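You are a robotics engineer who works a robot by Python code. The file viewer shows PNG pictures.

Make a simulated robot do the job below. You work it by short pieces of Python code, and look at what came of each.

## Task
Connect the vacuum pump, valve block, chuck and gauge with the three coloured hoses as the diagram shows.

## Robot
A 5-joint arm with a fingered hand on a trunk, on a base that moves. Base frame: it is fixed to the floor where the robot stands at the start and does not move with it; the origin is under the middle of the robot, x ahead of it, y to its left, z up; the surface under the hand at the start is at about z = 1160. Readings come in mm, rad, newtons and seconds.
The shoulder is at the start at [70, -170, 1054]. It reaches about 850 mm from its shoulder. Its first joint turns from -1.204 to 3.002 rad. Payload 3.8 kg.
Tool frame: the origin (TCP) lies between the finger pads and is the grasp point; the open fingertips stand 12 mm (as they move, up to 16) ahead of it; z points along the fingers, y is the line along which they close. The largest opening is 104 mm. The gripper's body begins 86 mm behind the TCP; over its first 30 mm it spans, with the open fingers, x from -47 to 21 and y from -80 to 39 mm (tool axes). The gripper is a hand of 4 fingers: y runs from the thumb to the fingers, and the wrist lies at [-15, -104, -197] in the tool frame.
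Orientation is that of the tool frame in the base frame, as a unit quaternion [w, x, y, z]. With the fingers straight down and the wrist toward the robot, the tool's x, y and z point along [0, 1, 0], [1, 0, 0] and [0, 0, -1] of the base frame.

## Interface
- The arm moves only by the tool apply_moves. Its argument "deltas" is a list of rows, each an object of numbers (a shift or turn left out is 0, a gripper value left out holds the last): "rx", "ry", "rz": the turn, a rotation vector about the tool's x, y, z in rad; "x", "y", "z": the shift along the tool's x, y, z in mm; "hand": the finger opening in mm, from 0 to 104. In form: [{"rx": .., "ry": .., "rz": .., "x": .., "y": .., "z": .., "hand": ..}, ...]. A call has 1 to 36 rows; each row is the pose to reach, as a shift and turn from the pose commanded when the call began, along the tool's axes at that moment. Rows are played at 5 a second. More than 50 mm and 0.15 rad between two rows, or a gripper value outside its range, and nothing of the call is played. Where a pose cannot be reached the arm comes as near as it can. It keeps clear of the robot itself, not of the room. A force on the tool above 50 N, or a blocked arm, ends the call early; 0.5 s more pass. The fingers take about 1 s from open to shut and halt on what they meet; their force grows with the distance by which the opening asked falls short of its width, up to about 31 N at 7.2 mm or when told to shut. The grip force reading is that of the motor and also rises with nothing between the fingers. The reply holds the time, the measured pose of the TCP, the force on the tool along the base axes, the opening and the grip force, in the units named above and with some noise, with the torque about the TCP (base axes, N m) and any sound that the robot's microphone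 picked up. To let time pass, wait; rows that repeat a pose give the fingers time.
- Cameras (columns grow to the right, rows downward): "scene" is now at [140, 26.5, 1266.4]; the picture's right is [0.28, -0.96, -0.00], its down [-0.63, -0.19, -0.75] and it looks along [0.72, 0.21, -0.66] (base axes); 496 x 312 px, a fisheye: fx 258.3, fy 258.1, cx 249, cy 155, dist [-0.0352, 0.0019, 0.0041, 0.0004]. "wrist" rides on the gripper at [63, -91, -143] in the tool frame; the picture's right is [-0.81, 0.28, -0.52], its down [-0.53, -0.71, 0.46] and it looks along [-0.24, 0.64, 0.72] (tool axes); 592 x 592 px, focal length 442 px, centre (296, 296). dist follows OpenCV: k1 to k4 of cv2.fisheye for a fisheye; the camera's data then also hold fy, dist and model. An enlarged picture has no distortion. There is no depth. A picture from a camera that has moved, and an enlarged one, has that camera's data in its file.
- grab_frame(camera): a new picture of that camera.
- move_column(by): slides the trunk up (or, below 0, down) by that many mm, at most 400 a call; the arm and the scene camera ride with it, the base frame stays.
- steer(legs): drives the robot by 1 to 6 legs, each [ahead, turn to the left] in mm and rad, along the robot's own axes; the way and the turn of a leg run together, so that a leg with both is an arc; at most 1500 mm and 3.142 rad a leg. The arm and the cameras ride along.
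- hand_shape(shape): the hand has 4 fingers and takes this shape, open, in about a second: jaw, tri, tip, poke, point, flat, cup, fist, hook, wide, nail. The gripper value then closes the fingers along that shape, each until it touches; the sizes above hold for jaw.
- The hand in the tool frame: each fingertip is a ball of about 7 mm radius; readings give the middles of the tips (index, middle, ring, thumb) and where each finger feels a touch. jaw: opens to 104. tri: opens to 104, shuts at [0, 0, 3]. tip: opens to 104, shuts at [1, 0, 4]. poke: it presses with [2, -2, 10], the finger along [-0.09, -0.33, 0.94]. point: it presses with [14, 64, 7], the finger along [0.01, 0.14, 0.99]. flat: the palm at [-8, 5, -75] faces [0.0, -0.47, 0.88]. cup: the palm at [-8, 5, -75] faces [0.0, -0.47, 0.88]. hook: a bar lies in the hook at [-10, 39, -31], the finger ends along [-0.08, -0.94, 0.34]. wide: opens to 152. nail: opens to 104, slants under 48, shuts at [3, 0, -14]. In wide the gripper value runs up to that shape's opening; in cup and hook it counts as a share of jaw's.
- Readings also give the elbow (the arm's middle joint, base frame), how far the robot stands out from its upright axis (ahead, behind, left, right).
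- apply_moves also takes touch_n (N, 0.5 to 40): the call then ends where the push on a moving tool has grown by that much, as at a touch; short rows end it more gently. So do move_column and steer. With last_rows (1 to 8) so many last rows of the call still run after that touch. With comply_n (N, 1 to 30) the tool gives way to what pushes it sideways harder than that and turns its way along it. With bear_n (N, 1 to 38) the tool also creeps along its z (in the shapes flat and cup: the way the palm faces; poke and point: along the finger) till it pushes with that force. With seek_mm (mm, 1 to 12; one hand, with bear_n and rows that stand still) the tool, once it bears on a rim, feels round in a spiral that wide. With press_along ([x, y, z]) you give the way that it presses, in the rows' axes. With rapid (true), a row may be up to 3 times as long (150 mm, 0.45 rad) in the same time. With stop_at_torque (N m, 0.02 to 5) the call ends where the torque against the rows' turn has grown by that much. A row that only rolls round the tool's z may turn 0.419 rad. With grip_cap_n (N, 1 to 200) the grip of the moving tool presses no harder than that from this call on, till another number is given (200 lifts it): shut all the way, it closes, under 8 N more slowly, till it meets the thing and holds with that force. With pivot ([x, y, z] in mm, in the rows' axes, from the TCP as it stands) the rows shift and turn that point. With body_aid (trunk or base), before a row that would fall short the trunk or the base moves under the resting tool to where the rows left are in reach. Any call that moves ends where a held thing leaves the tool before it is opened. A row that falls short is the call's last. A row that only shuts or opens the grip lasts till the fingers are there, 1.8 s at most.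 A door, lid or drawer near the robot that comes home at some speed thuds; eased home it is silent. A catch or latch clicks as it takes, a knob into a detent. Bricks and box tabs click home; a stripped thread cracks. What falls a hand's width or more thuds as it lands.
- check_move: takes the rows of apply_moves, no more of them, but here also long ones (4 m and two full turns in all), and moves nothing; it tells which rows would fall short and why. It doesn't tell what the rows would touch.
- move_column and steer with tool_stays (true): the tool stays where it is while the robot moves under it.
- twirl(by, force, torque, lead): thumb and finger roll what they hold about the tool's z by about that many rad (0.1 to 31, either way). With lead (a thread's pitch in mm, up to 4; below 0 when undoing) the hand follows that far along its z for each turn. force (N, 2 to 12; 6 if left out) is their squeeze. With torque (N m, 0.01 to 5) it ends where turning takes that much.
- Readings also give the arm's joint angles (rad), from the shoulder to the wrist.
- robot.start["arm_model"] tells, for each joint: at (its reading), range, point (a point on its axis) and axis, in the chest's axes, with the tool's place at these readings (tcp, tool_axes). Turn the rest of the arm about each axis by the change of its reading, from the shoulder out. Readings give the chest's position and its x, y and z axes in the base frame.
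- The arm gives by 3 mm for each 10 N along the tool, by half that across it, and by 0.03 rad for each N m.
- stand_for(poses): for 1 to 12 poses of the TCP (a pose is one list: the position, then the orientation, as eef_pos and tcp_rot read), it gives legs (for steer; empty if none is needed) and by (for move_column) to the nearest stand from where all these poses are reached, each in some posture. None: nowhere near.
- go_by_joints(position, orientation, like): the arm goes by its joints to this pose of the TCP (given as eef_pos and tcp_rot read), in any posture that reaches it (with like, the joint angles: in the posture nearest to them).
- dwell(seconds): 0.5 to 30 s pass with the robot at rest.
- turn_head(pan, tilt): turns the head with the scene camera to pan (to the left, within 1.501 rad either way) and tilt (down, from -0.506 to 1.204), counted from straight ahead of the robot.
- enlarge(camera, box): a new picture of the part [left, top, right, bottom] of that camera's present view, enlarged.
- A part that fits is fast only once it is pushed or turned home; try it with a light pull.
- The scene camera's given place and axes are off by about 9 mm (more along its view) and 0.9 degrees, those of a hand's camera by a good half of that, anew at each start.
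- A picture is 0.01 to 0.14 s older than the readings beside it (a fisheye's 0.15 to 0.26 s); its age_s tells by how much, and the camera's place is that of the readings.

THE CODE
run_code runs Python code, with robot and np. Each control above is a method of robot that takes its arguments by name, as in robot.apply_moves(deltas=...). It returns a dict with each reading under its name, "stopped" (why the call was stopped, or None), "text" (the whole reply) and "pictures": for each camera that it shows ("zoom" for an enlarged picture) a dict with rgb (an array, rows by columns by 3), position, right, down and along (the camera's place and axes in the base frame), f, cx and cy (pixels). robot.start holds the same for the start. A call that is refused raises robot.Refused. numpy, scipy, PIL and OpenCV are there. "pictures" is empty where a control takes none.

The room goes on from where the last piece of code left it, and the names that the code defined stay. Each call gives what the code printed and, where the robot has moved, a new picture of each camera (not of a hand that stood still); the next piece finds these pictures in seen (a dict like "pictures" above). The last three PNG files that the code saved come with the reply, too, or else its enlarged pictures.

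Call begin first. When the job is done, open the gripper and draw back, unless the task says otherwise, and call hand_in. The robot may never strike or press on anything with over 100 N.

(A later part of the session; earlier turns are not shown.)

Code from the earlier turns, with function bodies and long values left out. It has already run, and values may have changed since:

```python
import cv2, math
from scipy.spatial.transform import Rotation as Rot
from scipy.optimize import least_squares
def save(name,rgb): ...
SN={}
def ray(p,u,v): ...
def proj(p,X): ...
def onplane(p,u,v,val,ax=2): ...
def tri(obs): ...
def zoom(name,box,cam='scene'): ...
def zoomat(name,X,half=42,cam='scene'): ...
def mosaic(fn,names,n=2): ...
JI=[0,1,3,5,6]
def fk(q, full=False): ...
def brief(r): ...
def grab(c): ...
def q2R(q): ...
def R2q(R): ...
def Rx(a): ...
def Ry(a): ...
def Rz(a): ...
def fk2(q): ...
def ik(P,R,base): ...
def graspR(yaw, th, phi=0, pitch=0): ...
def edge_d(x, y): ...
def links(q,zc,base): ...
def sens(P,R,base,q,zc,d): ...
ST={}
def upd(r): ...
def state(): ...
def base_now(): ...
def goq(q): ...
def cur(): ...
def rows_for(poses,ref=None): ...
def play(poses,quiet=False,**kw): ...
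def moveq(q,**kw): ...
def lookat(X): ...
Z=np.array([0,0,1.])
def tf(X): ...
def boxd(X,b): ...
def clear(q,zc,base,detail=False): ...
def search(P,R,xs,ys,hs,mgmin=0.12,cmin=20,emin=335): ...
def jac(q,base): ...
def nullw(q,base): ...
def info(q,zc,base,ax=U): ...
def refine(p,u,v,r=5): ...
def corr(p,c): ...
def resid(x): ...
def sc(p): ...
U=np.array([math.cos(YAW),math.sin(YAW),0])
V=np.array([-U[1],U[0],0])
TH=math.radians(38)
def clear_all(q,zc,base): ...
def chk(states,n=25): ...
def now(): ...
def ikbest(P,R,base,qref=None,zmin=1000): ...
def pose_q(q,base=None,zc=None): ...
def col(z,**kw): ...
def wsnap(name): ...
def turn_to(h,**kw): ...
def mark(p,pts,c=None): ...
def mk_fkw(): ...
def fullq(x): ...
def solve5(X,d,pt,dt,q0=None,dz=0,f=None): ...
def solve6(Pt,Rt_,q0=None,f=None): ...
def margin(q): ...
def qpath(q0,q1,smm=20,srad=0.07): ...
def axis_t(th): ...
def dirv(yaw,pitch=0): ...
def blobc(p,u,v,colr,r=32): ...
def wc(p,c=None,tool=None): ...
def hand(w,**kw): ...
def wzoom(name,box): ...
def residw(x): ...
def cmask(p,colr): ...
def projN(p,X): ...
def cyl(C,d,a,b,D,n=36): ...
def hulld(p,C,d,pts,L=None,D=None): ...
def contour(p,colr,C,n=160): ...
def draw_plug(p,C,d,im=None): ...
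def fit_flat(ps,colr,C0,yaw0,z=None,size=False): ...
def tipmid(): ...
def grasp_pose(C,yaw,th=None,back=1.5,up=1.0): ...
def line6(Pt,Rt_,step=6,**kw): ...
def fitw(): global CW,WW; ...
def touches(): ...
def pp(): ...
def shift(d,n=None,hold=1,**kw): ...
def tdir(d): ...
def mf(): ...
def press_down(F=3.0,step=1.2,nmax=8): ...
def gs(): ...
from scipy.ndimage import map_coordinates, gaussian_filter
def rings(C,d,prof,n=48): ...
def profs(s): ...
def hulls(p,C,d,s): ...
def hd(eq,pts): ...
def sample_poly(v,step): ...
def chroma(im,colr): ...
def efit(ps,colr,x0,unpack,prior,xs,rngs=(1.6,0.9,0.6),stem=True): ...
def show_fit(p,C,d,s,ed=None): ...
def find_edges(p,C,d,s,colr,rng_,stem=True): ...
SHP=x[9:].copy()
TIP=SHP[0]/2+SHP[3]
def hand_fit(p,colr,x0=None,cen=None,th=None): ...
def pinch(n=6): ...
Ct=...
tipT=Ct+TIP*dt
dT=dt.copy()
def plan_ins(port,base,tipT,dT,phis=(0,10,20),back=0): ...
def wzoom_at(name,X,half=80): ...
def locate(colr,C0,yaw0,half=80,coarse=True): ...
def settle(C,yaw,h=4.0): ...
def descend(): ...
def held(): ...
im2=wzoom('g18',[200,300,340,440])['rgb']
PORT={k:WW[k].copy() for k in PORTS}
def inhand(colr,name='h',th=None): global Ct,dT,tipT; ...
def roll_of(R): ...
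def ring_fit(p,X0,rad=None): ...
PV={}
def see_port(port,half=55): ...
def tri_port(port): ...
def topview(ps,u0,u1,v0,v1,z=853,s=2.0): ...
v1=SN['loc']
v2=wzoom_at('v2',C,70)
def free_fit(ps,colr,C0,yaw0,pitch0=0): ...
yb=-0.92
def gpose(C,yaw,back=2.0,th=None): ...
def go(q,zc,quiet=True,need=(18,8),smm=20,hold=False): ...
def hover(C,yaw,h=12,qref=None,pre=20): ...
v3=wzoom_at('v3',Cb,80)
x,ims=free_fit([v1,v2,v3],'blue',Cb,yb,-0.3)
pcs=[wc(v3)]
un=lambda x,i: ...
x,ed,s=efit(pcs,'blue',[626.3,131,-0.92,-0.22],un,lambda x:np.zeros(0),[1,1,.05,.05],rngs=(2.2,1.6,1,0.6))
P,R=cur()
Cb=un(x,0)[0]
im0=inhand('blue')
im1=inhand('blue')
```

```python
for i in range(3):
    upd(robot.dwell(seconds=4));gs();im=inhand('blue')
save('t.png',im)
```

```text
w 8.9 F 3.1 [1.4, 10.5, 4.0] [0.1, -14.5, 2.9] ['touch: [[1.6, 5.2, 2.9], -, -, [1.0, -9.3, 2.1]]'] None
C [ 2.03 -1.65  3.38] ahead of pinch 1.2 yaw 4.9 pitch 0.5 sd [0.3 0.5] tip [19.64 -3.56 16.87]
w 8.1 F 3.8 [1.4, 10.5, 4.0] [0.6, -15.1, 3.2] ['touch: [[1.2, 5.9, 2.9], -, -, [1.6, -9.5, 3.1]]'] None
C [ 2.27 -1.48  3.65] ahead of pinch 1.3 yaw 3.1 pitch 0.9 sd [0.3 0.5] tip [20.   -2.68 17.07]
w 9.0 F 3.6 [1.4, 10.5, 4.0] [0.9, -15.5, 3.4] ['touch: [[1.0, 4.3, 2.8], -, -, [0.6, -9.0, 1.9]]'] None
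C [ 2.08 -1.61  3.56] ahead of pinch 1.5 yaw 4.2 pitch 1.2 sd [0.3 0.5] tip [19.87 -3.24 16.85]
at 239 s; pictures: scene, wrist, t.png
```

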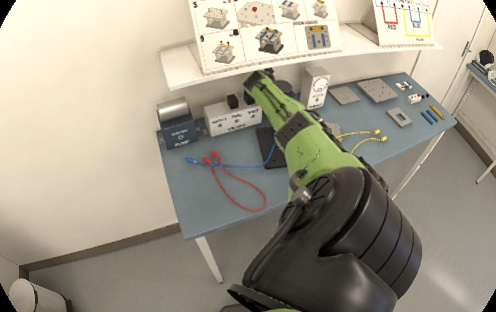

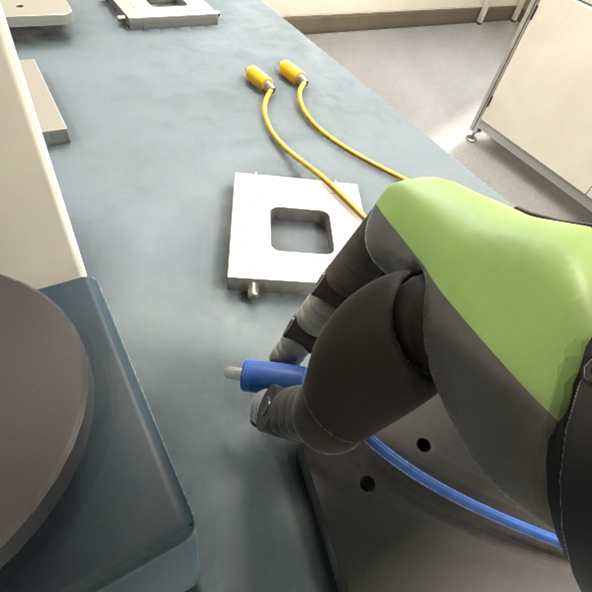

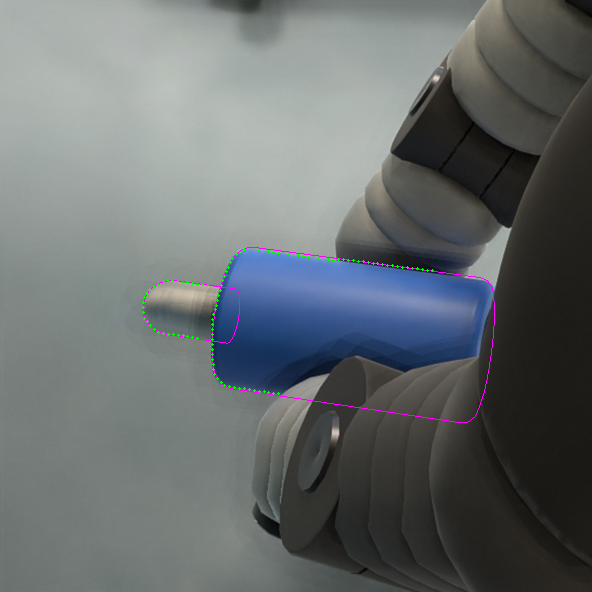

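```python
PORT['chuck']=np.array([679.0,128.0,894.3])
def slerp(a,b,t): v=a*(1-t)+b*t;return v/np.linalg.norm(v)
def carry(Xc,d,zc,n,colr,run=True,smm=6,look=True):
    """move plug centre to Xc, axis to d, trunk to zc in n steps"""
    P,R=cur();X0=P+R@Ct;d0=R@dT;z0=ST['chest position'][2];f=mk_fkw();q=np.array(ST['joint angles']);b=now()[2];plan=[];ok=True
    for i in range(1,n+1):
        t=i/n;zi=z0+(zc-z0)*t
        q,e=solve5(X0+(Xc-X0)*t,slerp(d0,d,t),Ct,dT,q,zi-z0,f);plan.append((q,zi))
        c=clear_all(q,zi,b)
        if e>0.1 or margin(q)<0.05 or c[0]<15: ok=False
        if not run or not ok: print(i,q[JI].round(2),round(zi),'e',round(e,2),'roll',round(roll_of(f(q)[1])),c)
    if not ok: raise RuntimeError('bad plan')
    if not run: return
    for q,zi in plan:
        up=zi>ST['chest position'][2]
        if up and abs(zi-ST['chest position'][2])>2: col(zi,touch_n=15)
        r=play(qpath(ST['joint angles'],q,smm=smm,srad=0.004*smm),quiet=True)
        if not up and abs(zi-ST['chest position'][2])>2: col(zi,touch_n=15)
        held()
        if look: im=inhand(colr)
    return im if look else None
carry(PORT['chuck']-(TIP+22)*U,U,1381,6,'blue',run=False)
im=carry(PORT['chuck']-(TIP+22)*U,U,1381,6,'blue')
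mosaic('t.png',[im,see_port('chuck')]);tri_port('chuck')
```

```text
1 [ 0.39  0.84  0.82 -1.63  2.49] 1318 e 0.0 roll -2 (32, 24, 'chuck', 'chuck')
2 [ 0.27  0.84  0.93 -1.57  2.48] 1330 e 0.0 roll -3 (39, 26, 'chuck', 'table')
3 [ 0.16  0.85  1.02 -1.47  2.48] 1343 e 0.0 roll -3 (48, 27, 'chuck', 'table')
4 [ 0.05  0.86  1.09 -1.35  2.5 ] 1356 e 0.0 roll -3 (56, 28, 'chuck', 'table')
5 [-0.05  0.88  1.12 -1.2   2.52] 1368 e 0.0 roll -2 (63, 29, 'chuck', 'table')
6 [-0.12  0.89  1.13 -1.04  2.55] 1381 e 0.0 roll 0 (69, 30, 'chuck', 'table')
w 8.8 F 3.7 [1.4, 10.5, 4.0] [0.9, -15.5, 3.4] ['touch: [[0.5, 4.4, 2.0], -, -, [0.5, -8.4, 1.9]]'] None
C [ 2.16 -1.59  3.51] ahead of pinch 1.6 yaw 3.8 pitch 2.1 sd [0.3 0.5] tip [20.15 -3.08 16.54]
w 8.2 F 3.3 [1.4, 10.5, 4.0] [0.9, -15.1, 3.0] ['touch: [[1.1, 5.3, 2.8], -, -, [2.4, -9.2, 1.9]]'] None
C [ 2.41 -1.23  3.56] ahead of pinch 1.0 yaw 1.8 pitch 3.4 sd [0.3 0.5] tip [20.74 -1.93 16.19]
w 8.2 F 2.8 [1.4, 10.5, 4.0] [0.9, -15.1, 3.0] ['touch: [[1.3, 5.2, 3.0], -, -, [0.8, -8.7, 3.4]]'] None
C [ 2.24 -1.14  3.63] ahead of pinch 1.4 yaw 2.4 pitch 3.1 sd [0.3 0.5] tip [20.5  -2.07 16.35]
w 9.3 F 3.5 [1.4, 10.5, 4.0] [0.8, -15.3, 2.5] ['touch: [[0.6, 4.0, 3.4], -, -, [1.1, -9.4, 1.1]]'] None
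C [ 2.3  -1.44  3.44] ahead of pinch 1.7 yaw 2.3 pitch 3.2 sd [0.3 0.5] tip [20.57 -2.34 16.15]
w 9.3 F 3.7 [1.4, 10.5, 4.0] [0.8, -15.3, 2.5] ['touch: [[1.3, 5.1, 3.3], -, -, [0.7, -8.8, 2.3]]'] None
C [ 2.34 -1.38  3.52] ahead of pinch 1.9 yaw 1.8 pitch 3.6 sd [0.3 0.5] tip [20.71 -2.07 16.08]
w 9.3 F 3.6 [1.4, 10.5, 4.0] [0.8, -15.3, 2.5] ['touch: [[1.0, 4.5, 2.5], -, -, [1.4, -9.8, 1.7]]'] None
C [ 2.38 -1.49  3.34] ahead of pinch 1.8 yaw 1.0 pitch 3.3 sd [0.4 0.5] tip [20.68 -1.88 16.03]
chuck [678.6 128.5 894.6] [662.2 196.3 894.6] [1.8, 0.4, 0.7, 1.4]
at 267 s; pictures: scene, wrist, t.png
```

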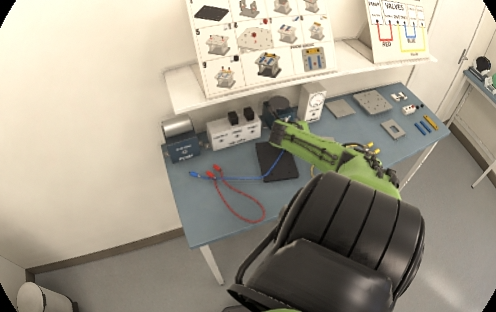

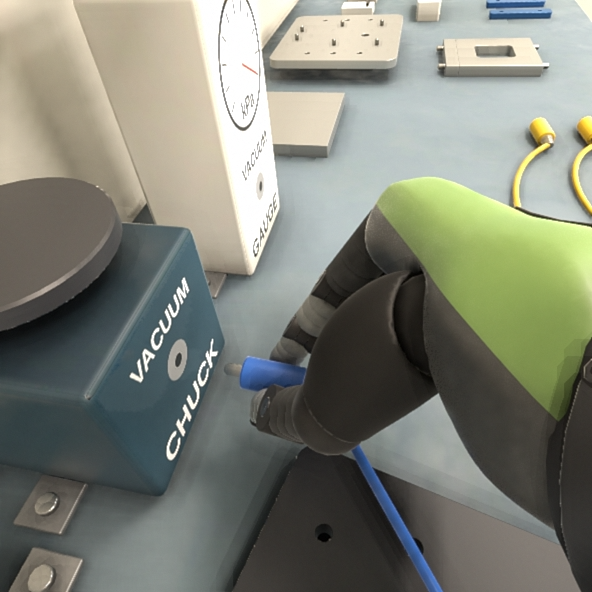

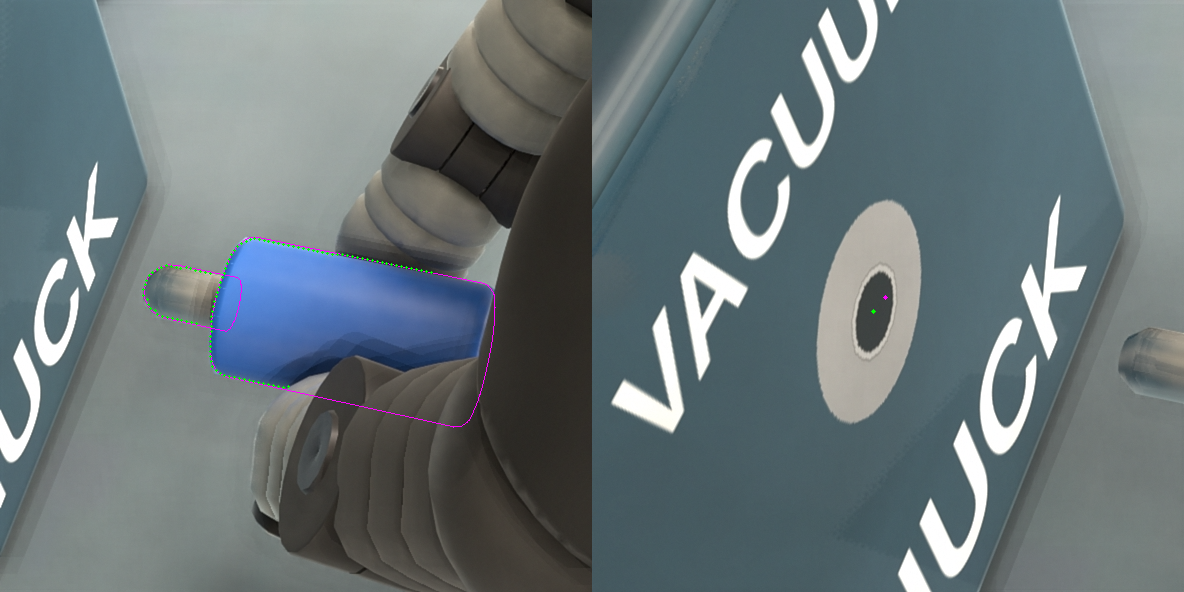

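```python
DR=18.0
def ring3d(p,X0,dr=None,c=None,verbose=False):
    dr=dr or DR;pc=wc(p);X=np.array(X0,float)
    c=ring_fit(p,X) if c is None else c
    if c is not None:
        o,d=ray(pc,*c);X=o+d*((X-o)@d)
    im=gaussian_filter(p['rgb'].astype(float),(0.8,0.8,0));Hh,Ww=im.shape[:2];t=np.linspace(0,2*np.pi,120,endpoint=False)
    circ=np.outer(np.cos(t),V)+np.outer(np.sin(t),Z)
    for rg in (0.22,0.1,0.06):
        pts=[]
        for k in range(len(t)):
            ss=np.linspace(1-rg,1+rg,61);L=projN(pc,X+np.outer(ss,circ[k])*dr/2)
            if L.min()<2 or L.max()>Ww-3: continue
            y=np.stack([map_coordinates(im[...,ch],[L[:,1],L[:,0]],order=1) for ch in range(3)],1)
            g=np.linalg.norm(y[2:]-y[:-2],axis=1);g=np.convolve(g,np.ones(3),'same');i=g.argmax()
            w=np.maximum(g-0.5*g[i],0)*(np.abs(np.arange(len(g))-i)<10)
            if np.linalg.norm(y[min(i+12,60)]-y[max(i-10,0)])<14: continue
            pts.append((L[1:-1]*w[:,None]).sum(0)/w.sum())
        pts=np.array(pts);D=np.array([ray(pc,*a)[1] for a in pts]);o=pc['position']
        def res(x):
            Y=o+D*((x-o)@U/(D@U))[:,None];r=Y-x;rr=np.linalg.norm(r,axis=1)
            Xe=x+r/rr[:,None]*dr/2;e=projN(pc,Xe)-pts;n=projN(pc,x+np.cross(U,r)/rr[:,None]*0.01+r/rr[:,None]*dr/2)-projN(pc,Xe);n/=np.linalg.norm(n,axis=1)[:,None]
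            return e[:,0]*n[:,1]-e[:,1]*n[:,0]
        s=least_squares(res,X,loss='cauchy',f_scale=rg*12);X=s.x
    if verbose: print('ring n',len(pts),'inl',(np.abs(s.fun)<1).sum(),'med',np.median(np.abs(s.fun)).round(2))
    return X,pts
for dr in (17.,18.,19.):
    print(dr,[tf(ring3d(SN[n],PORT['chuck'],dr,np.array([u,v]))[0]).round(1).tolist() for n,u,v in PV['chuck']])
for g in ('g14',):
    print([tf(ring3d(SN[g],PORT['pump'],dr,verbose=True)[0]).round(1).tolist() for dr in (17,18,19)])
```

```text
17.0 [[647.6, 210.0, 910.9], [652.8, 207.8, 907.7], [656.8, 203.6, 905.6], [657.9, 203.6, 904.4]]
18.0 [[658.6, 197.9, 898.0], [660.3, 198.6, 897.0], [661.9, 197.9, 896.9], [662.6, 198.2, 895.8]]
19.0 [[669.7, 185.8, 885.1], [667.7, 189.3, 886.3], [666.9, 192.1, 888.3], [667.2, 192.8, 887.3]]
ring n 120 inl 120 med 0.2
ring n 120 inl 120 med 0.2
ring n 120 inl 120 med 0.2
[[650.1, 585.2, 911.5], [659.3, 582.8, 898.3], [668.5, 580.4, 885.1]]
at 267 s; pictures: none, as the robot has not moved
```

```python
DR=18.15
def rel(port,colr,ring=True):
    """tip minus port in (u,v,z), plug direction error in deg"""
    global Ct,dT,tipT
    cen=pinch(2);p=wzoom('r',[145,285,325,465]);Ct,dT,im=hand_fit(p,colr,cen=cen);tipT=Ct+TIP*dT
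    P,R=cur();X=PORT[port]
    if ring:
        X,pts=ring3d(p,PORT[port],verbose=True)
        for a in pts[::3]: cv2.circle(im,(int(round(a[0])),int(round(a[1]))),1,(255,128,0),-1)
    e=tf(P+R@tipT-X);d=tf(R@dT)
    print('port',tf(X).round(1),'tip-port',e.round(1),'dir yaw %.1f pitch %.1f'%(math.degrees(d[1]),math.degrees(d[2])),'F',tf(mf()).round(1),'roll %.0f'%roll_of(R))
    return e,X,im
def nudge(duvz,align=0.0,step=3,hold=2,**kw):
    P,R=cur();X0=P+R@tipT;d0=R@dT;d1=slerp(d0,U,align);D=duvz[0]*U+duvz[1]*V+duvz[2]*Z
    n=max(1,int(math.ceil(max(np.linalg.norm(D)/step,np.linalg.norm(d1-d0)/0.02))));f=mk_fkw();q=np.array(ST['joint angles']);ps=[]
    for i in range(1,n+1):
        q,e=solve5(X0+D*i/n,slerp(d0,d1,i/n),tipT,dT,q,0,f);assert e<0.1 and margin(q)>0.02;ps.append(f(q))
    return play(ps+[ps[-1]]*hold,quiet=True,**kw)
e,X,im0=rel('chuck','blue');PORT['chuck']=X
nudge([-9-e[0],-e[1],-e[2]],1.0);held()
e,X,im1=rel('chuck','blue');PORT['chuck']=X
nudge([-4-e[0],-e[1],-e[2]],1.0);held()
e,X,im2=rel('chuck','blue');PORT['chuck']=X
mosaic('t.png',[im1,im2])
```

```text
C [ 2.41 -1.45  3.34] ahead of pinch 1.6 yaw 1.2 pitch 3.6 sd [0.4 0.5] tip [20.79 -1.93 15.91]
ring n 120 inl 120 med 0.26
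port [663.2 197.5 894.7] tip-port [-21.   -0.5  -1.9] dir yaw -3.0 pitch 2.5 F [-0.1  0.  -0. ] roll -1
w 9.3 F 3.7 [1.4, 10.5, 4.0] [0.8, -15.3, 2.5] ['touch: [[0.8, 4.7, 3.9], -, -, [0.2, -8.6, 1.5]]'] None
C [ 2.8  -1.03  3.28] ahead of pinch 1.7 yaw -1.3 pitch 6.5 sd [0.4 0.5] tip [21.78 -0.53 14.92]
ring n 39 inl 24 med 0.65
port [678.8 174.6 858.5] tip-port [-24.9  20.4  35.8] dir yaw -2.4 pitch 3.1 F [-0.4  0.8 -0.3] roll -2
w 3.8 F 4.1 [1.6, 4.0, 3.6] [0.6, -8.3, 2.3] ['touch: [[4.7, 7.2, -14.9], -, -, [-2.7, -10.0, -17.5]]'] None
Traceback (most recent call last):
  File "code72", line 23, in <module>
    nudge([-4-e[0],-e[1],-e[2]],1.0);held()
                                     ~~~~^^
  File "code56", line 5, in held
    if not ok: raise RuntimeError('plug lost?')
               ^^^^^^^^^^^^^^^^^^^^^^^^^^^^^^^^
RuntimeError: plug lost?
at 276 s; pictures: scene, wrist, 428_zoom.png, 432_zoom.png
```

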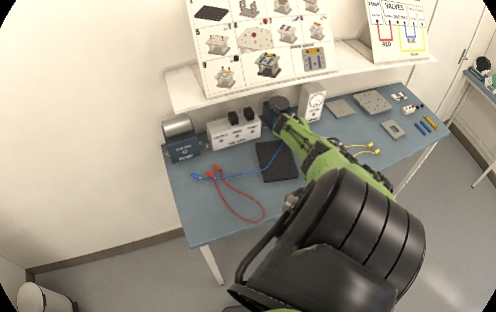

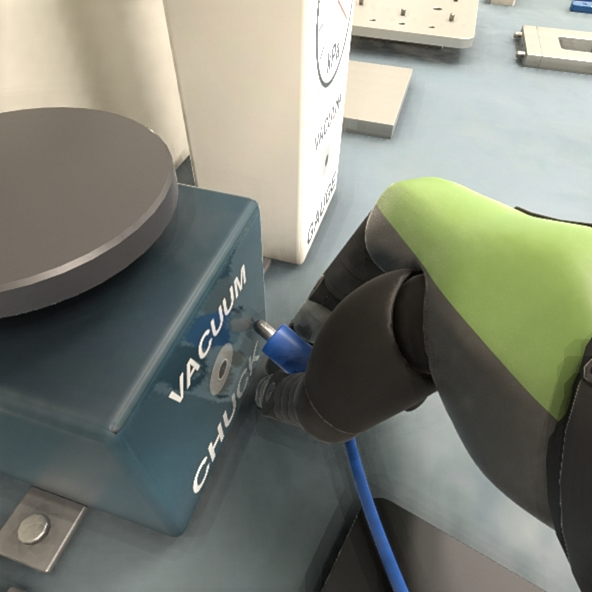

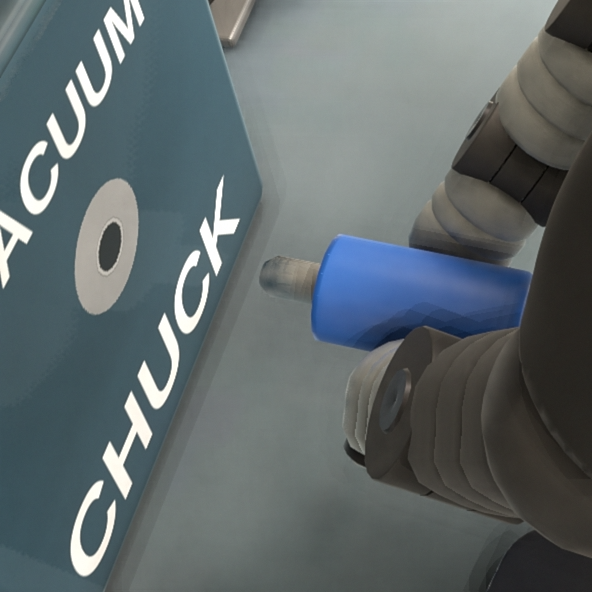

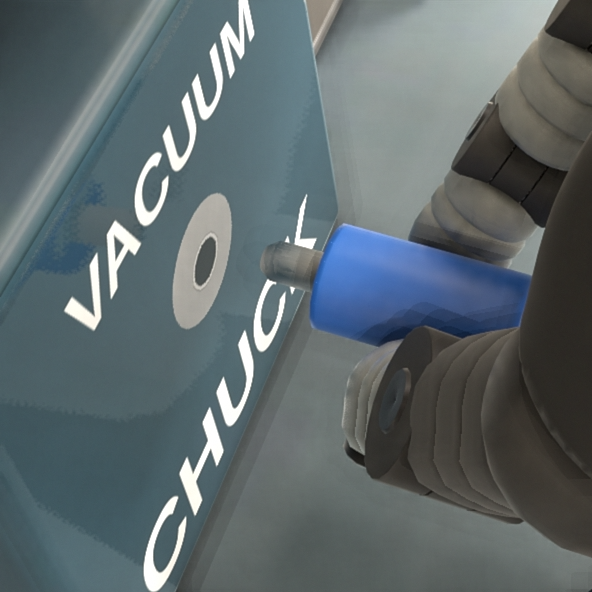

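```python
PORT['chuck']=663.0*U+197.3*V+894.7*Z
state();print(ST['text'])
r=nudge([-16,0,4],0.0,step=2);state();gs();print(mf(),tf(cur()[0]))
p=wzoom('r2',[190,270,390,470])
```

```text
time_s: 276.4
eef_pos: [662.4, 108.2, 862.6]
tcp_rot: [0.011, 0.962, -0.038, 0.272]
ft_force: [0.7, 0.0, 0.2]
mean force: [-0.31, 0.05, -0.41]
moment: [-0.04, -0.03, -0.04]
gripper_width: 5.0
grip_force: 3.5
shape: tip
fingertips: [[1.6, 4.0, 3.6], [-7.0, -4.3, -53.8], [-24.6, -6.0, -63.9], [0.6, -8.3, 2.3]]
touch: [[5.9, 6.5, -14.0], -, -, -]
joint angles: [0.176, 0.826, 0.0, 0.654, 0.0, -0.744, 2.208]
elbow: [313.6, 296.5, 1161.2]
trunk travel left (down, up): [-834.0, 106.0]
robot x, y, heading: [-3.0, 605.6, 0.487]
stands out: [405.0, 272.0, 309.0, 774.0]
chest position: [-0.9, 605.3, 1380.2]
chest axes: [[0.8851, 0.4653, 0.0], [-0.4653, 0.8851, 0.0003], [0.0002, -0.0002, 1.0]]
head pan, tilt: [-0.986, 0.89]
w 5.0 F 3.4 [1.6, 4.0, 3.6] [0.6, -8.3, 2.3] ['touch: [[4.9, 7.3, -13.6], -, -, -]'] None
[ 0.14  0.01 -0.03] [632.661 175.183 867.5  ]
at 279 s; pictures: scene, wrist, 438_zoom.png
```

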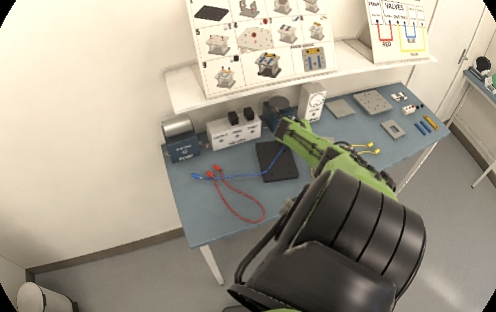

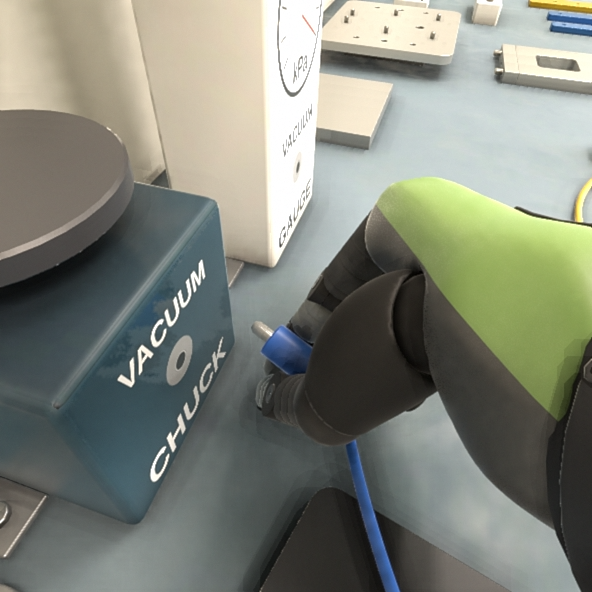

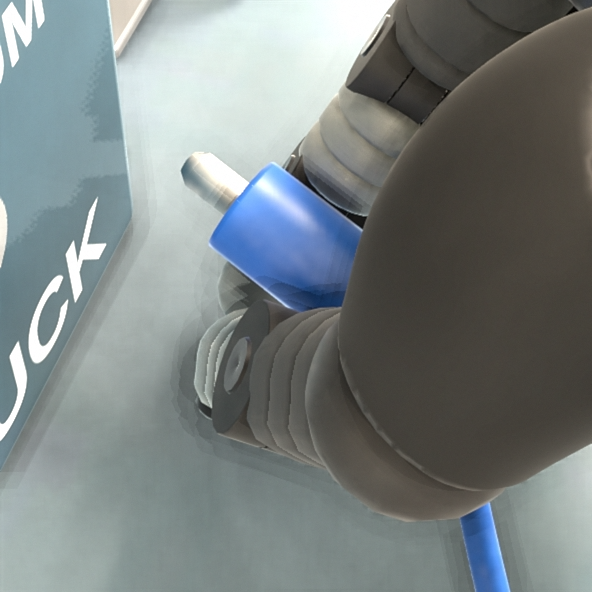

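```python
r=nudge([-22,2,-2],0.0,step=2,touch_n=4);state();gs();print(mf(),tf(cur()[0]))
im0=wzoom('r2',[190,270,390,470])['rgb']
r=upd(robot.apply_moves(deltas=[{'hand':w} for w in (6,9,12,15,18,21,24,27,30,30)]));gs();state()
im1=wzoom('r3',[190,270,390,470])['rgb'];mosaic('t.png',[im0,im1])
```

```text
w 5.0 F 4.1 [1.6, 4.0, 3.6] [0.6, -8.3, 2.3] ['touch: [[6.0, 6.3, -12.9], -, -, -]'] None
[ 0.13 -0.17 -0.03] [610.4   176.646 865.1  ]
w 28.8 F 0.0 [0.7, 22.0, 4.4] [0.1, -22.8, 3.1] [] None
at 287 s; pictures: scene, wrist, t.png
```

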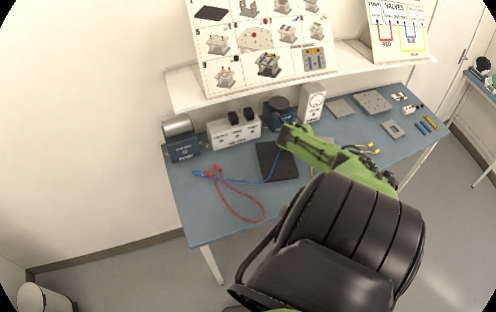

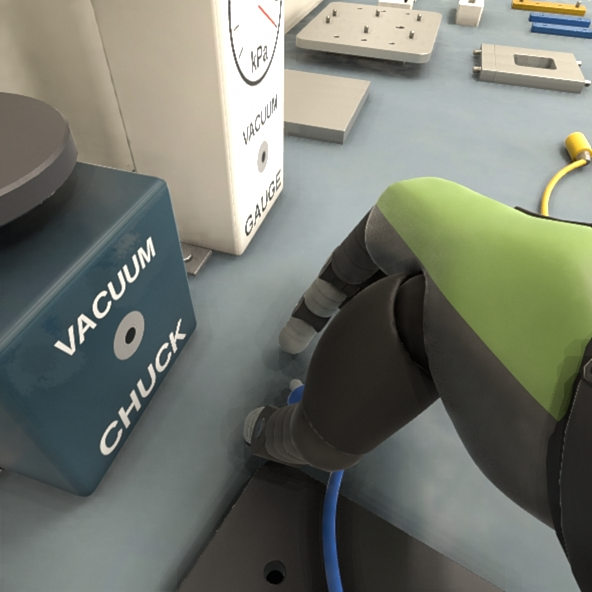

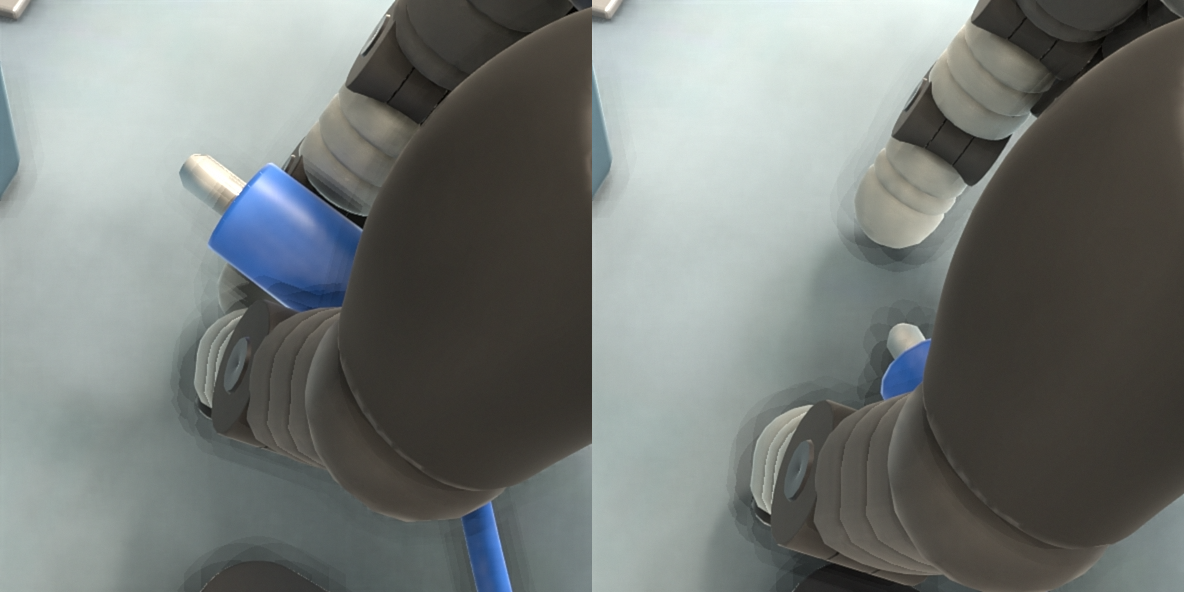

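```python
upd(robot.move_column(by=35,touch_n=10));state()
hand(24)
P,R=cur();q,e=solve5(P-25*U+15*V,R@dT,np.zeros(3),dT);go(q,ST['chest position'][2]);state()
p=wsnap('k13')
def ring_score(p,X):
    pc=wc(p);g=cv2.GaussianBlur(p['rgb'].astype(np.float32).mean(2),(0,0),1.0);t=np.linspace(0,2*np.pi,48,endpoint=False);circ=np.outer(np.cos(t),V)+np.outer(np.sin(t),Z)
    S=[projN(pc,X+circ*r) for r in (1.5,5.5,7.8,10.3)];sc_=pc['f']/((X-pc['position'])@pc['along']);best=None
    for du in np.arange(-5*sc_,5*sc_,sc_/3):
        for dv in np.arange(-5*sc_,5*sc_,sc_/3):
            y=[map_coordinates(g,[s[:,1]+dv,s[:,0]+du],order=1,mode='nearest') for s in S]
            s=np.median(y[1])-np.median(y[0])+1.5*np.percentile(np.abs(y[2]-y[3]),30)-1.5*np.percentile(np.abs(y[1]-y[2]),60)
            if best is None or s>best[0]: best=(s,du,dv)
    return projN(pc,X)+best[1:]
ring_fit=ring_score
def ring_safe(p,X0):
    X,pts=ring3d(p,X0)
    ok=len(pts)>85 and np.linalg.norm(X-X0)<6
    return X,pts,ok
X,pts,ok=ring_safe(SN['r'],PORT['chuck']);print(tf(X),len(pts),ok)
```

```text
[661.656 196.792 893.312] 120 True
at 292 s; pictures: scene, wrist
```

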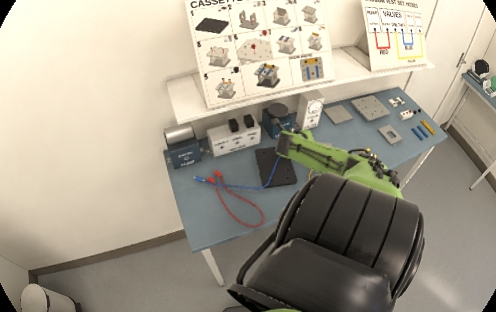

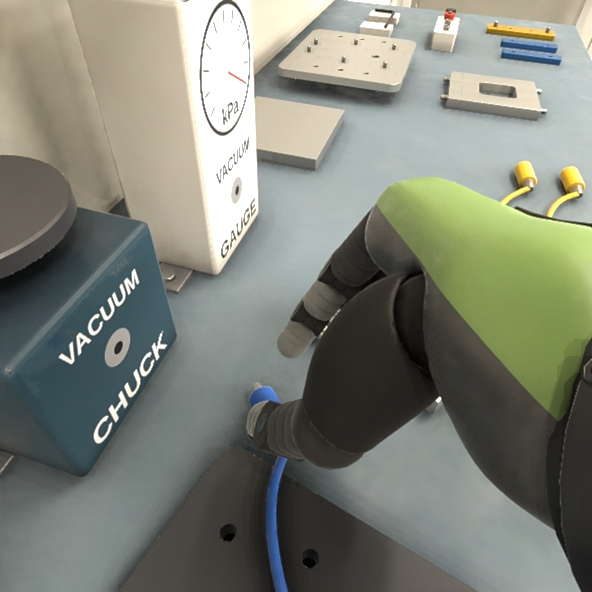

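```python
P,R=cur();q,e=solve5(P-5*U+40*V+[0,0,8],dirv(-0.3),np.zeros(3),dT);print(q,e,margin(q));go(q,ST['chest position'][2]);state()
C0=onplane(wc('k13'),266,403,859);print(tf(C0))
v1=wzoom_at('v1',C0,70)
```

```text
[-0.105  0.813  0.     1.217  0.    -1.261  2.547] 1.1300367425273956e-05 0.4552599869230538
[596.712 183.063 859.   ]
at 294 s; pictures: scene, wrist, 456_zoom.png
```

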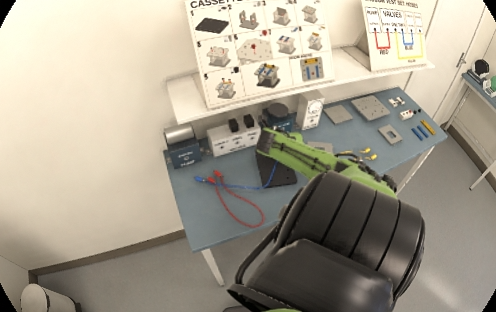

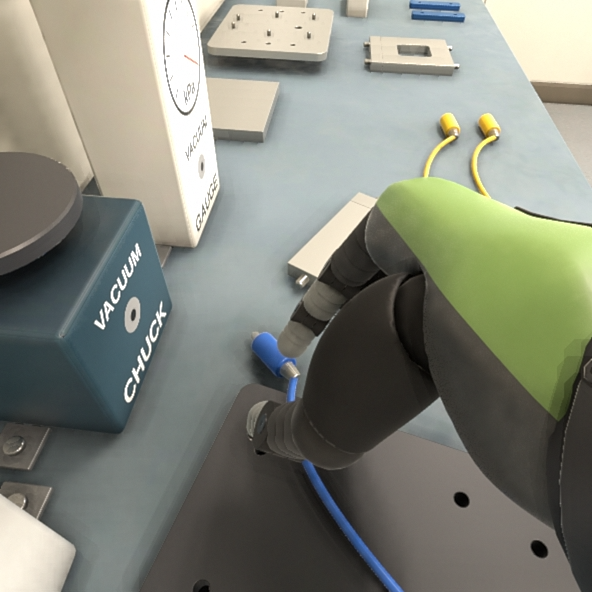

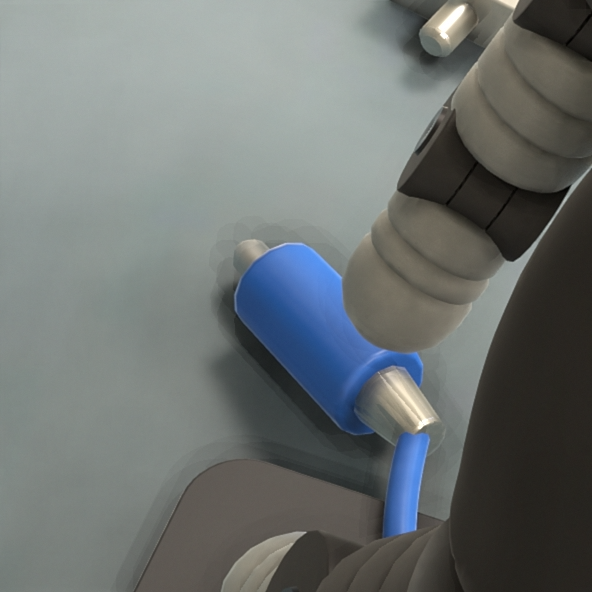

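```python
def zrest(p,zt=850.0): return zt+7*math.cos(p)+12*abs(math.sin(p))
def fit_rest(p,colr,C0,yaw0,p0=-0.1,zt=850.,rngs=(3,2.2,1.6,1,0.6)):
    pc=wc(p);un=lambda x,i:(np.array([x[0],x[1],zrest(x[3],zt)]),dirv(x[2],x[3]),SHP)
    x,ed,s=efit([pc],colr,[C0[0],C0[1],yaw0,p0],un,lambda x:np.zeros(0),[1,1,.05,.05],rngs=rngs)
    C=un(x,0)[0];P,R=cur();print('plug',C.round(1),tf(C).round(1),'yaw %.3f pitch %.1f'%(x[2],math.degrees(x[3])),'rel tips',(Rz(x[2]).T@(C-P-R@tipmid())).round(1),[len(e) for e in ed[0][0]])
    return C,x[2],x[3],show_fit(pc,*un(x,0),ed[0])
pc=wc(v1);A=onplane(pc,245,252,855);B=onplane(pc,422,428,863);print(A,B)
Cb,yb,pb,im0=fit_rest(v1,'blue',(A+B)/2,math.atan2(*(A-B)[[1,0]]),-0.17)
THW=TH+pb
Pg,Rg=gpose(Cb,yb);print([(q[JI].round(2),round(z),round(m,2),clear_all(q,z,now()[2])) for q,z,m in ik(Pg,Rg,base_now())])
for t in ([0,20,3],[0,-20,3],[-10,15,-29],[-26,15,-37]): print(tf(Pg+Rg@t).round())
print('plate corner',tf(onplane(pc,235,460,863)),tf(onplane(pc,445,520,863)),'pin',tf(onplane(pc,435,40,856)))
save('t.png',im0)
```

```text
[620.066 111.765 855.   ] [594.845 145.378 863.   ]
plug [607.6 128.6 859. ] [591.5 189.2 859. ] yaw -0.924 pitch -10.3 rel tips [ 38.8 -23.4 -46.7] [78, 15]
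[(array([ 0.4 ,  0.81,  0.73, -1.6 ,  2.63]), 1317, np.float64(0.37), (32, -2, 'chuck', 'table'))]
[575. 177. 859.]
[605. 205. 859.]
[563. 198. 883.]
[551. 211. 882.]
plate corner [600.063 211.945 863.   ] [572.988 217.31  863.   ] pin [582.723 129.911 856.   ]
at 294 s; pictures: t.png
```

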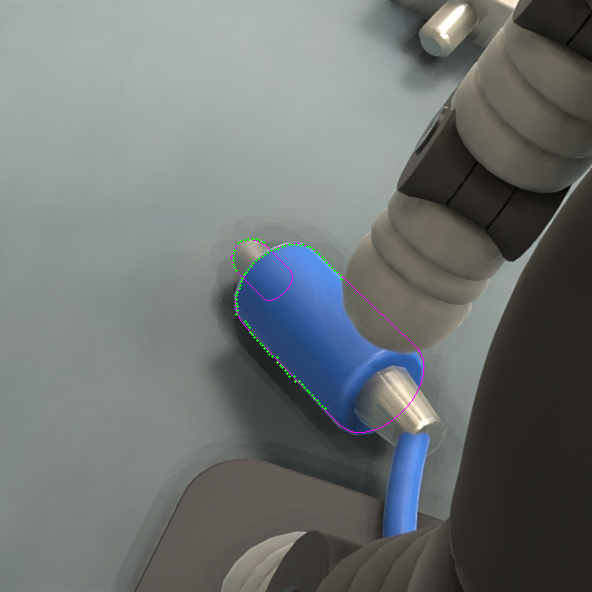

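```python
hand(21);state();print(ST['fingertips'])
yg=-0.95
Cg=Cb+1.5*dirv(yg)-1.5*dirv(yg+math.pi/2)
hover(Cg,yg,16,pre=12)
v3=wzoom_at('v3',Cb,80);Cb2,yb2,pb2,im0=fit_rest(v3,'blue',Cb,yb,pb,rngs=(2,1.4,1,.6))
P,R=cur();print('thumb',tf(P+R@ST['fingertips'][3]))
save('t.png',im0)
```

```text
[[0.0, 16.5, 4.1], [-9.3, -4.9, -47.2], [-24.8, -7.1, -55.7], [-0.1, -19.1, 2.5]]
hover q [ 0.41  0.81  0.71 -1.61  2.64] 1328 margin 0.36
hover err [ 0.  -0.7 15.6] [0.  0.  0.2] None
plug [609.3 128.5 859. ] [593.2 189.3 859. ] yaw -0.947 pitch -10.1 rel tips [  1.3   1.8 -15.5] [74, 28]
thumb [604.015 201.132 875.139]
at 306 s; pictures: scene, wrist, t.png
```

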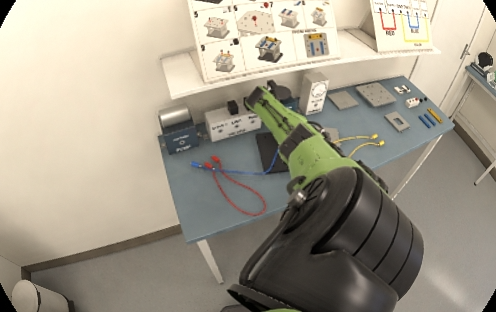

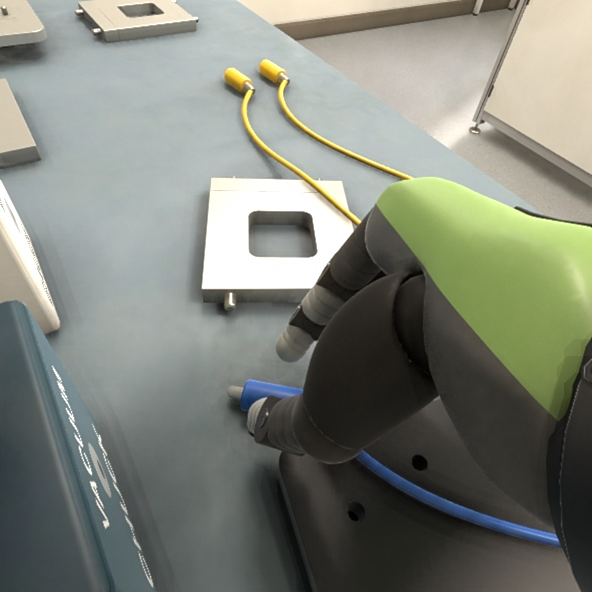

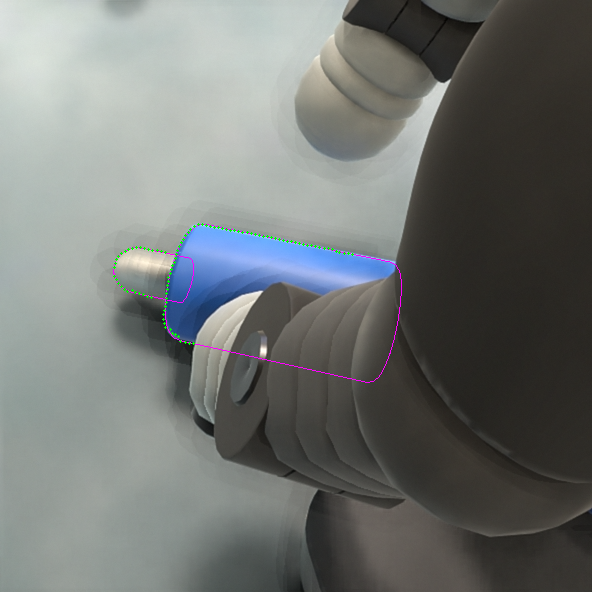

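```python
upd(robot.move_column(by=-11,touch_n=2.5));state();print(ST['eef_pos'],ST['stopped'],touches(),mf())
if mf()[2]<1.2: descend()
im0=wzoom('v4',[190,300,350,460])['rgb']
assert cur()[0][2]<864.5
r=upd(robot.apply_moves(deltas=[{'hand':0}]*3,grip_cap_n=8));gs();state();gs()
upd(robot.move_column(by=10,touch_n=20));held()
upd(robot.move_column(by=18,touch_n=20));held()
im1=inhand('blue');print(mf(),ST['eef_pos'],ST['chest position'])
mosaic('t.png',[im0,im1])
```

```text
[604.4, 127.6, 867.3] None [] [ 0.3   0.58 -0.1 ]
[606.5, 129.4, 861.5] [-0.33 -0.77  5.92] ['touch: [[-5.2, 18.0, 11.6], -, -, [-5.4, -20.7, 8.5]]']
w 9.9 F 8.1 [0.7, 9.5, 3.6] [0.5, -13.0, 3.1] ['touch: [[0.9, 7.2, 5.0], -, -, [-0.3, -10.4, 6.2]]'] None
w 10.2 F 8.2 [0.7, 9.5, 3.6] [1.3, -14.6, 2.9] ['touch: [[0.4, 7.0, 5.0], -, -, [-1.3, -10.4, 5.5]]'] None
w 9.5 F 3.7 [0.6, 10.9, 3.4] [1.3, -14.6, 2.9] ['touch: [[1.3, 6.0, 4.2], -, -, [-0.4, -8.4, 3.1]]'] None
w 9.5 F 3.4 [0.6, 10.9, 3.4] [1.3, -14.6, 2.9] ['touch: [[1.5, 5.5, 4.5], -, -, [0.2, -8.5, 2.6]]'] None
C [ 0.47 -0.99  3.69] ahead of pinch -0.1 yaw 0.3 pitch 1.2 sd [0.4 0.6] tip [18.29 -1.11 17.05]
[0.16 0.11 0.26] [605.4, 128.6, 886.5] [-1.8, 603.4, 1335.7]
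at 315 s; pictures: scene, wrist, t.png
```

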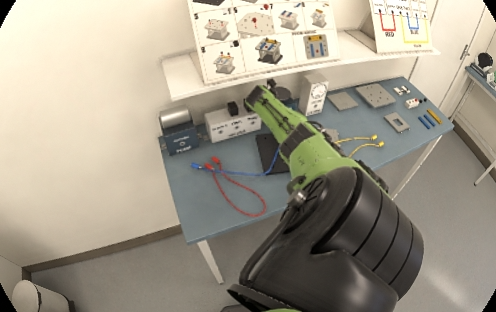

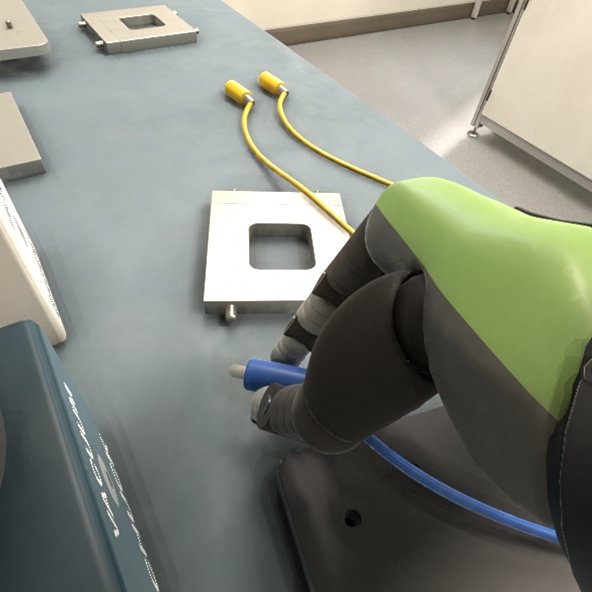

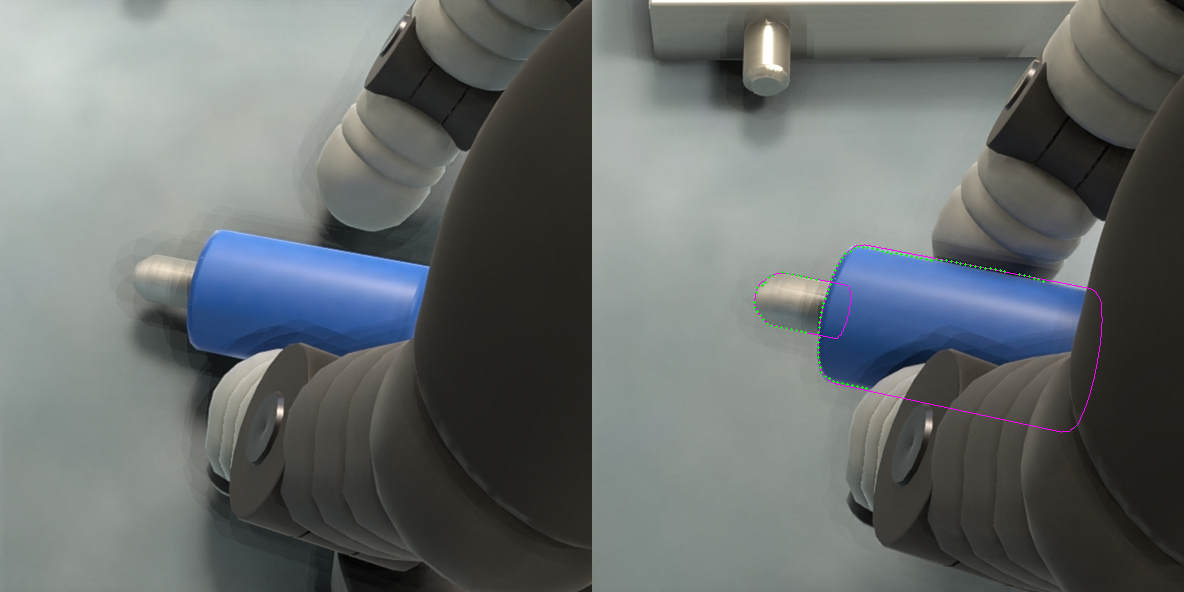

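```python
def rel(port,colr,ring=True):
    global Ct,dT,tipT
    cen=pinch(2);p=wzoom('r',[145,285,325,465]);Ct,dT,im=hand_fit(p,colr,cen=cen);tipT=Ct+TIP*dT
    P,R=cur();X=PORT[port];ok=True
    if ring:
        X,pts,ok=ring_safe(p,PORT[port])
        for a in pts[::3]: cv2.circle(im,(int(round(a[0])),int(round(a[1]))),1,(255,128,0),-1)
        if not ok: print('RING BAD',len(pts),tf(X));X=PORT[port]
    e=tf(P+R@tipT-X);d=tf(R@dT)
    print('   port',tf(X).round(1),'tip-port',e.round(1),'dir yaw %.1f pitch %.1f'%(math.degrees(d[1]),math.degrees(d[2])),'F',tf(mf()).round(1),'roll %.0f'%roll_of(R))
    return e,X,im,ok
def servo(port,colr,dist,align=1.0):
    e,X,im,ok=rel(port,colr)
    if not ok or abs(e[1])>7 or abs(e[2])>7: save('t.png',im);raise RuntimeError('bad measure')
    PORT[port]=X
    nudge([-dist-e[0],-e[1],-e[2]],align,step=2);held();return im
im=carry(PORT['chuck']-(TIP+22)*U,U,1381,5,'blue')
servo('chuck','blue',11);im1=servo('chuck','blue',5)
e,X,im2,ok=rel('chuck','blue')
mosaic('t.png',[im1,im2])
```

```text
w 10.8 F 3.8 [0.6, 10.9, 3.4] [2.2, -14.3, 2.7] ['touch: [[1.3, 5.7, 3.7], -, -, [0.5, -7.3, 2.8]]'] None
C [ 0.49 -1.76  3.31] ahead of pinch -0.2 yaw 0.8 pitch 2.0 sd [0.3 0.5] tip [18.5  -2.07 16.4 ]
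w 8.8 F 2.9 [1.6, 10.6, 3.7] [2.1, -14.0, 2.6] ['touch: [[1.2, 6.1, 4.8], -, -, [-0.4, -7.9, 2.9]]'] None
C [ 1.17 -1.27  3.67] ahead of pinch 0.1 yaw -3.1 pitch 3.4 sd [0.3 0.5] tip [19.48 -0.07 16.29]
w 7.6 F 2.7 [1.3, 10.8, 5.3] [1.3, -13.3, 2.8] ['touch: [[0.4, 5.8, 3.5], -, -, [0.6, -7.7, 4.1]]'] None
C [ 0.8  -1.25  4.11] ahead of pinch -0.2 yaw -1.2 pitch 3.7 sd [0.3 0.5] tip [19.19 -0.8  16.66]
w 8.9 F 4.2 [1.3, 10.8, 5.3] [1.3, -13.3, 2.8] ['touch: [[0.3, 6.1, 4.3], -, -, [0.6, -8.2, 3.1]]'] None
C [ 0.78 -1.21  4.23] ahead of pinch 0.2 yaw -1.5 pitch 3.7 sd [0.4 0.5] tip [19.18 -0.65 16.77]
w 8.9 F 3.7 [1.3, 10.8, 5.3] [1.3, -13.3, 2.8] ['touch: [[1.6, 6.3, 5.0], -, -, [0.8, -8.4, 3.1]]'] None
C [ 0.94 -1.31  4.04] ahead of pinch 0.4 yaw -2.3 pitch 4.6 sd [0.4 0.5] tip [19.52 -0.41 16.29]
C [ 0.88 -1.27  4.06] ahead of pinch 0.3 yaw -3.0 pitch 4.3 sd [0.4 0.7] tip [19.38 -0.11 16.41]
   port [661.7 197.5 895.1] tip-port [-21.2  -0.3  -0.1] dir yaw -2.8 pitch 3.2 F [0.1 0.1 0.4] roll -1
w 11.1 F 3.6 [0.9, 10.2, 4.4] [1.8, -14.9, 2.6] ['touch: [[0.8, 5.2, 3.8], -, -, [0.9, -8.1, 3.5]]'] None
C [ 1.   -1.41  4.13] ahead of pinch 0.3 yaw -5.2 pitch 8.9 sd [0.4 0.6] tip [20.39  0.59 14.89]
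   port [662.4 196.8 894.8] tip-port [-10.9  -0.5   2.9] dir yaw -1.6 pitch 5.1 F [ 0.   0.7 -0.2] roll -4
w 11.3 F 3.5 [1.3, 9.6, 3.7] [2.1, -14.6, 2.6] ['touch: [[1.2, 4.6, 4.5], -, -, [1.5, -9.0, 2.5]]'] None
C [ 0.57 -1.76  4.14] ahead of pinch 0.4 yaw -4.0 pitch 8.7 sd [0.4 0.6] tip [19.95 -0.23 15.  ]
   port [664.  197.6 896. ] tip-port [-4.5  0.4 -1.3] dir yaw 0.9 pitch -0.6 F [-0.3  0.4 -0.3] roll -6
at 346 s; pictures: scene, wrist, t.png
```

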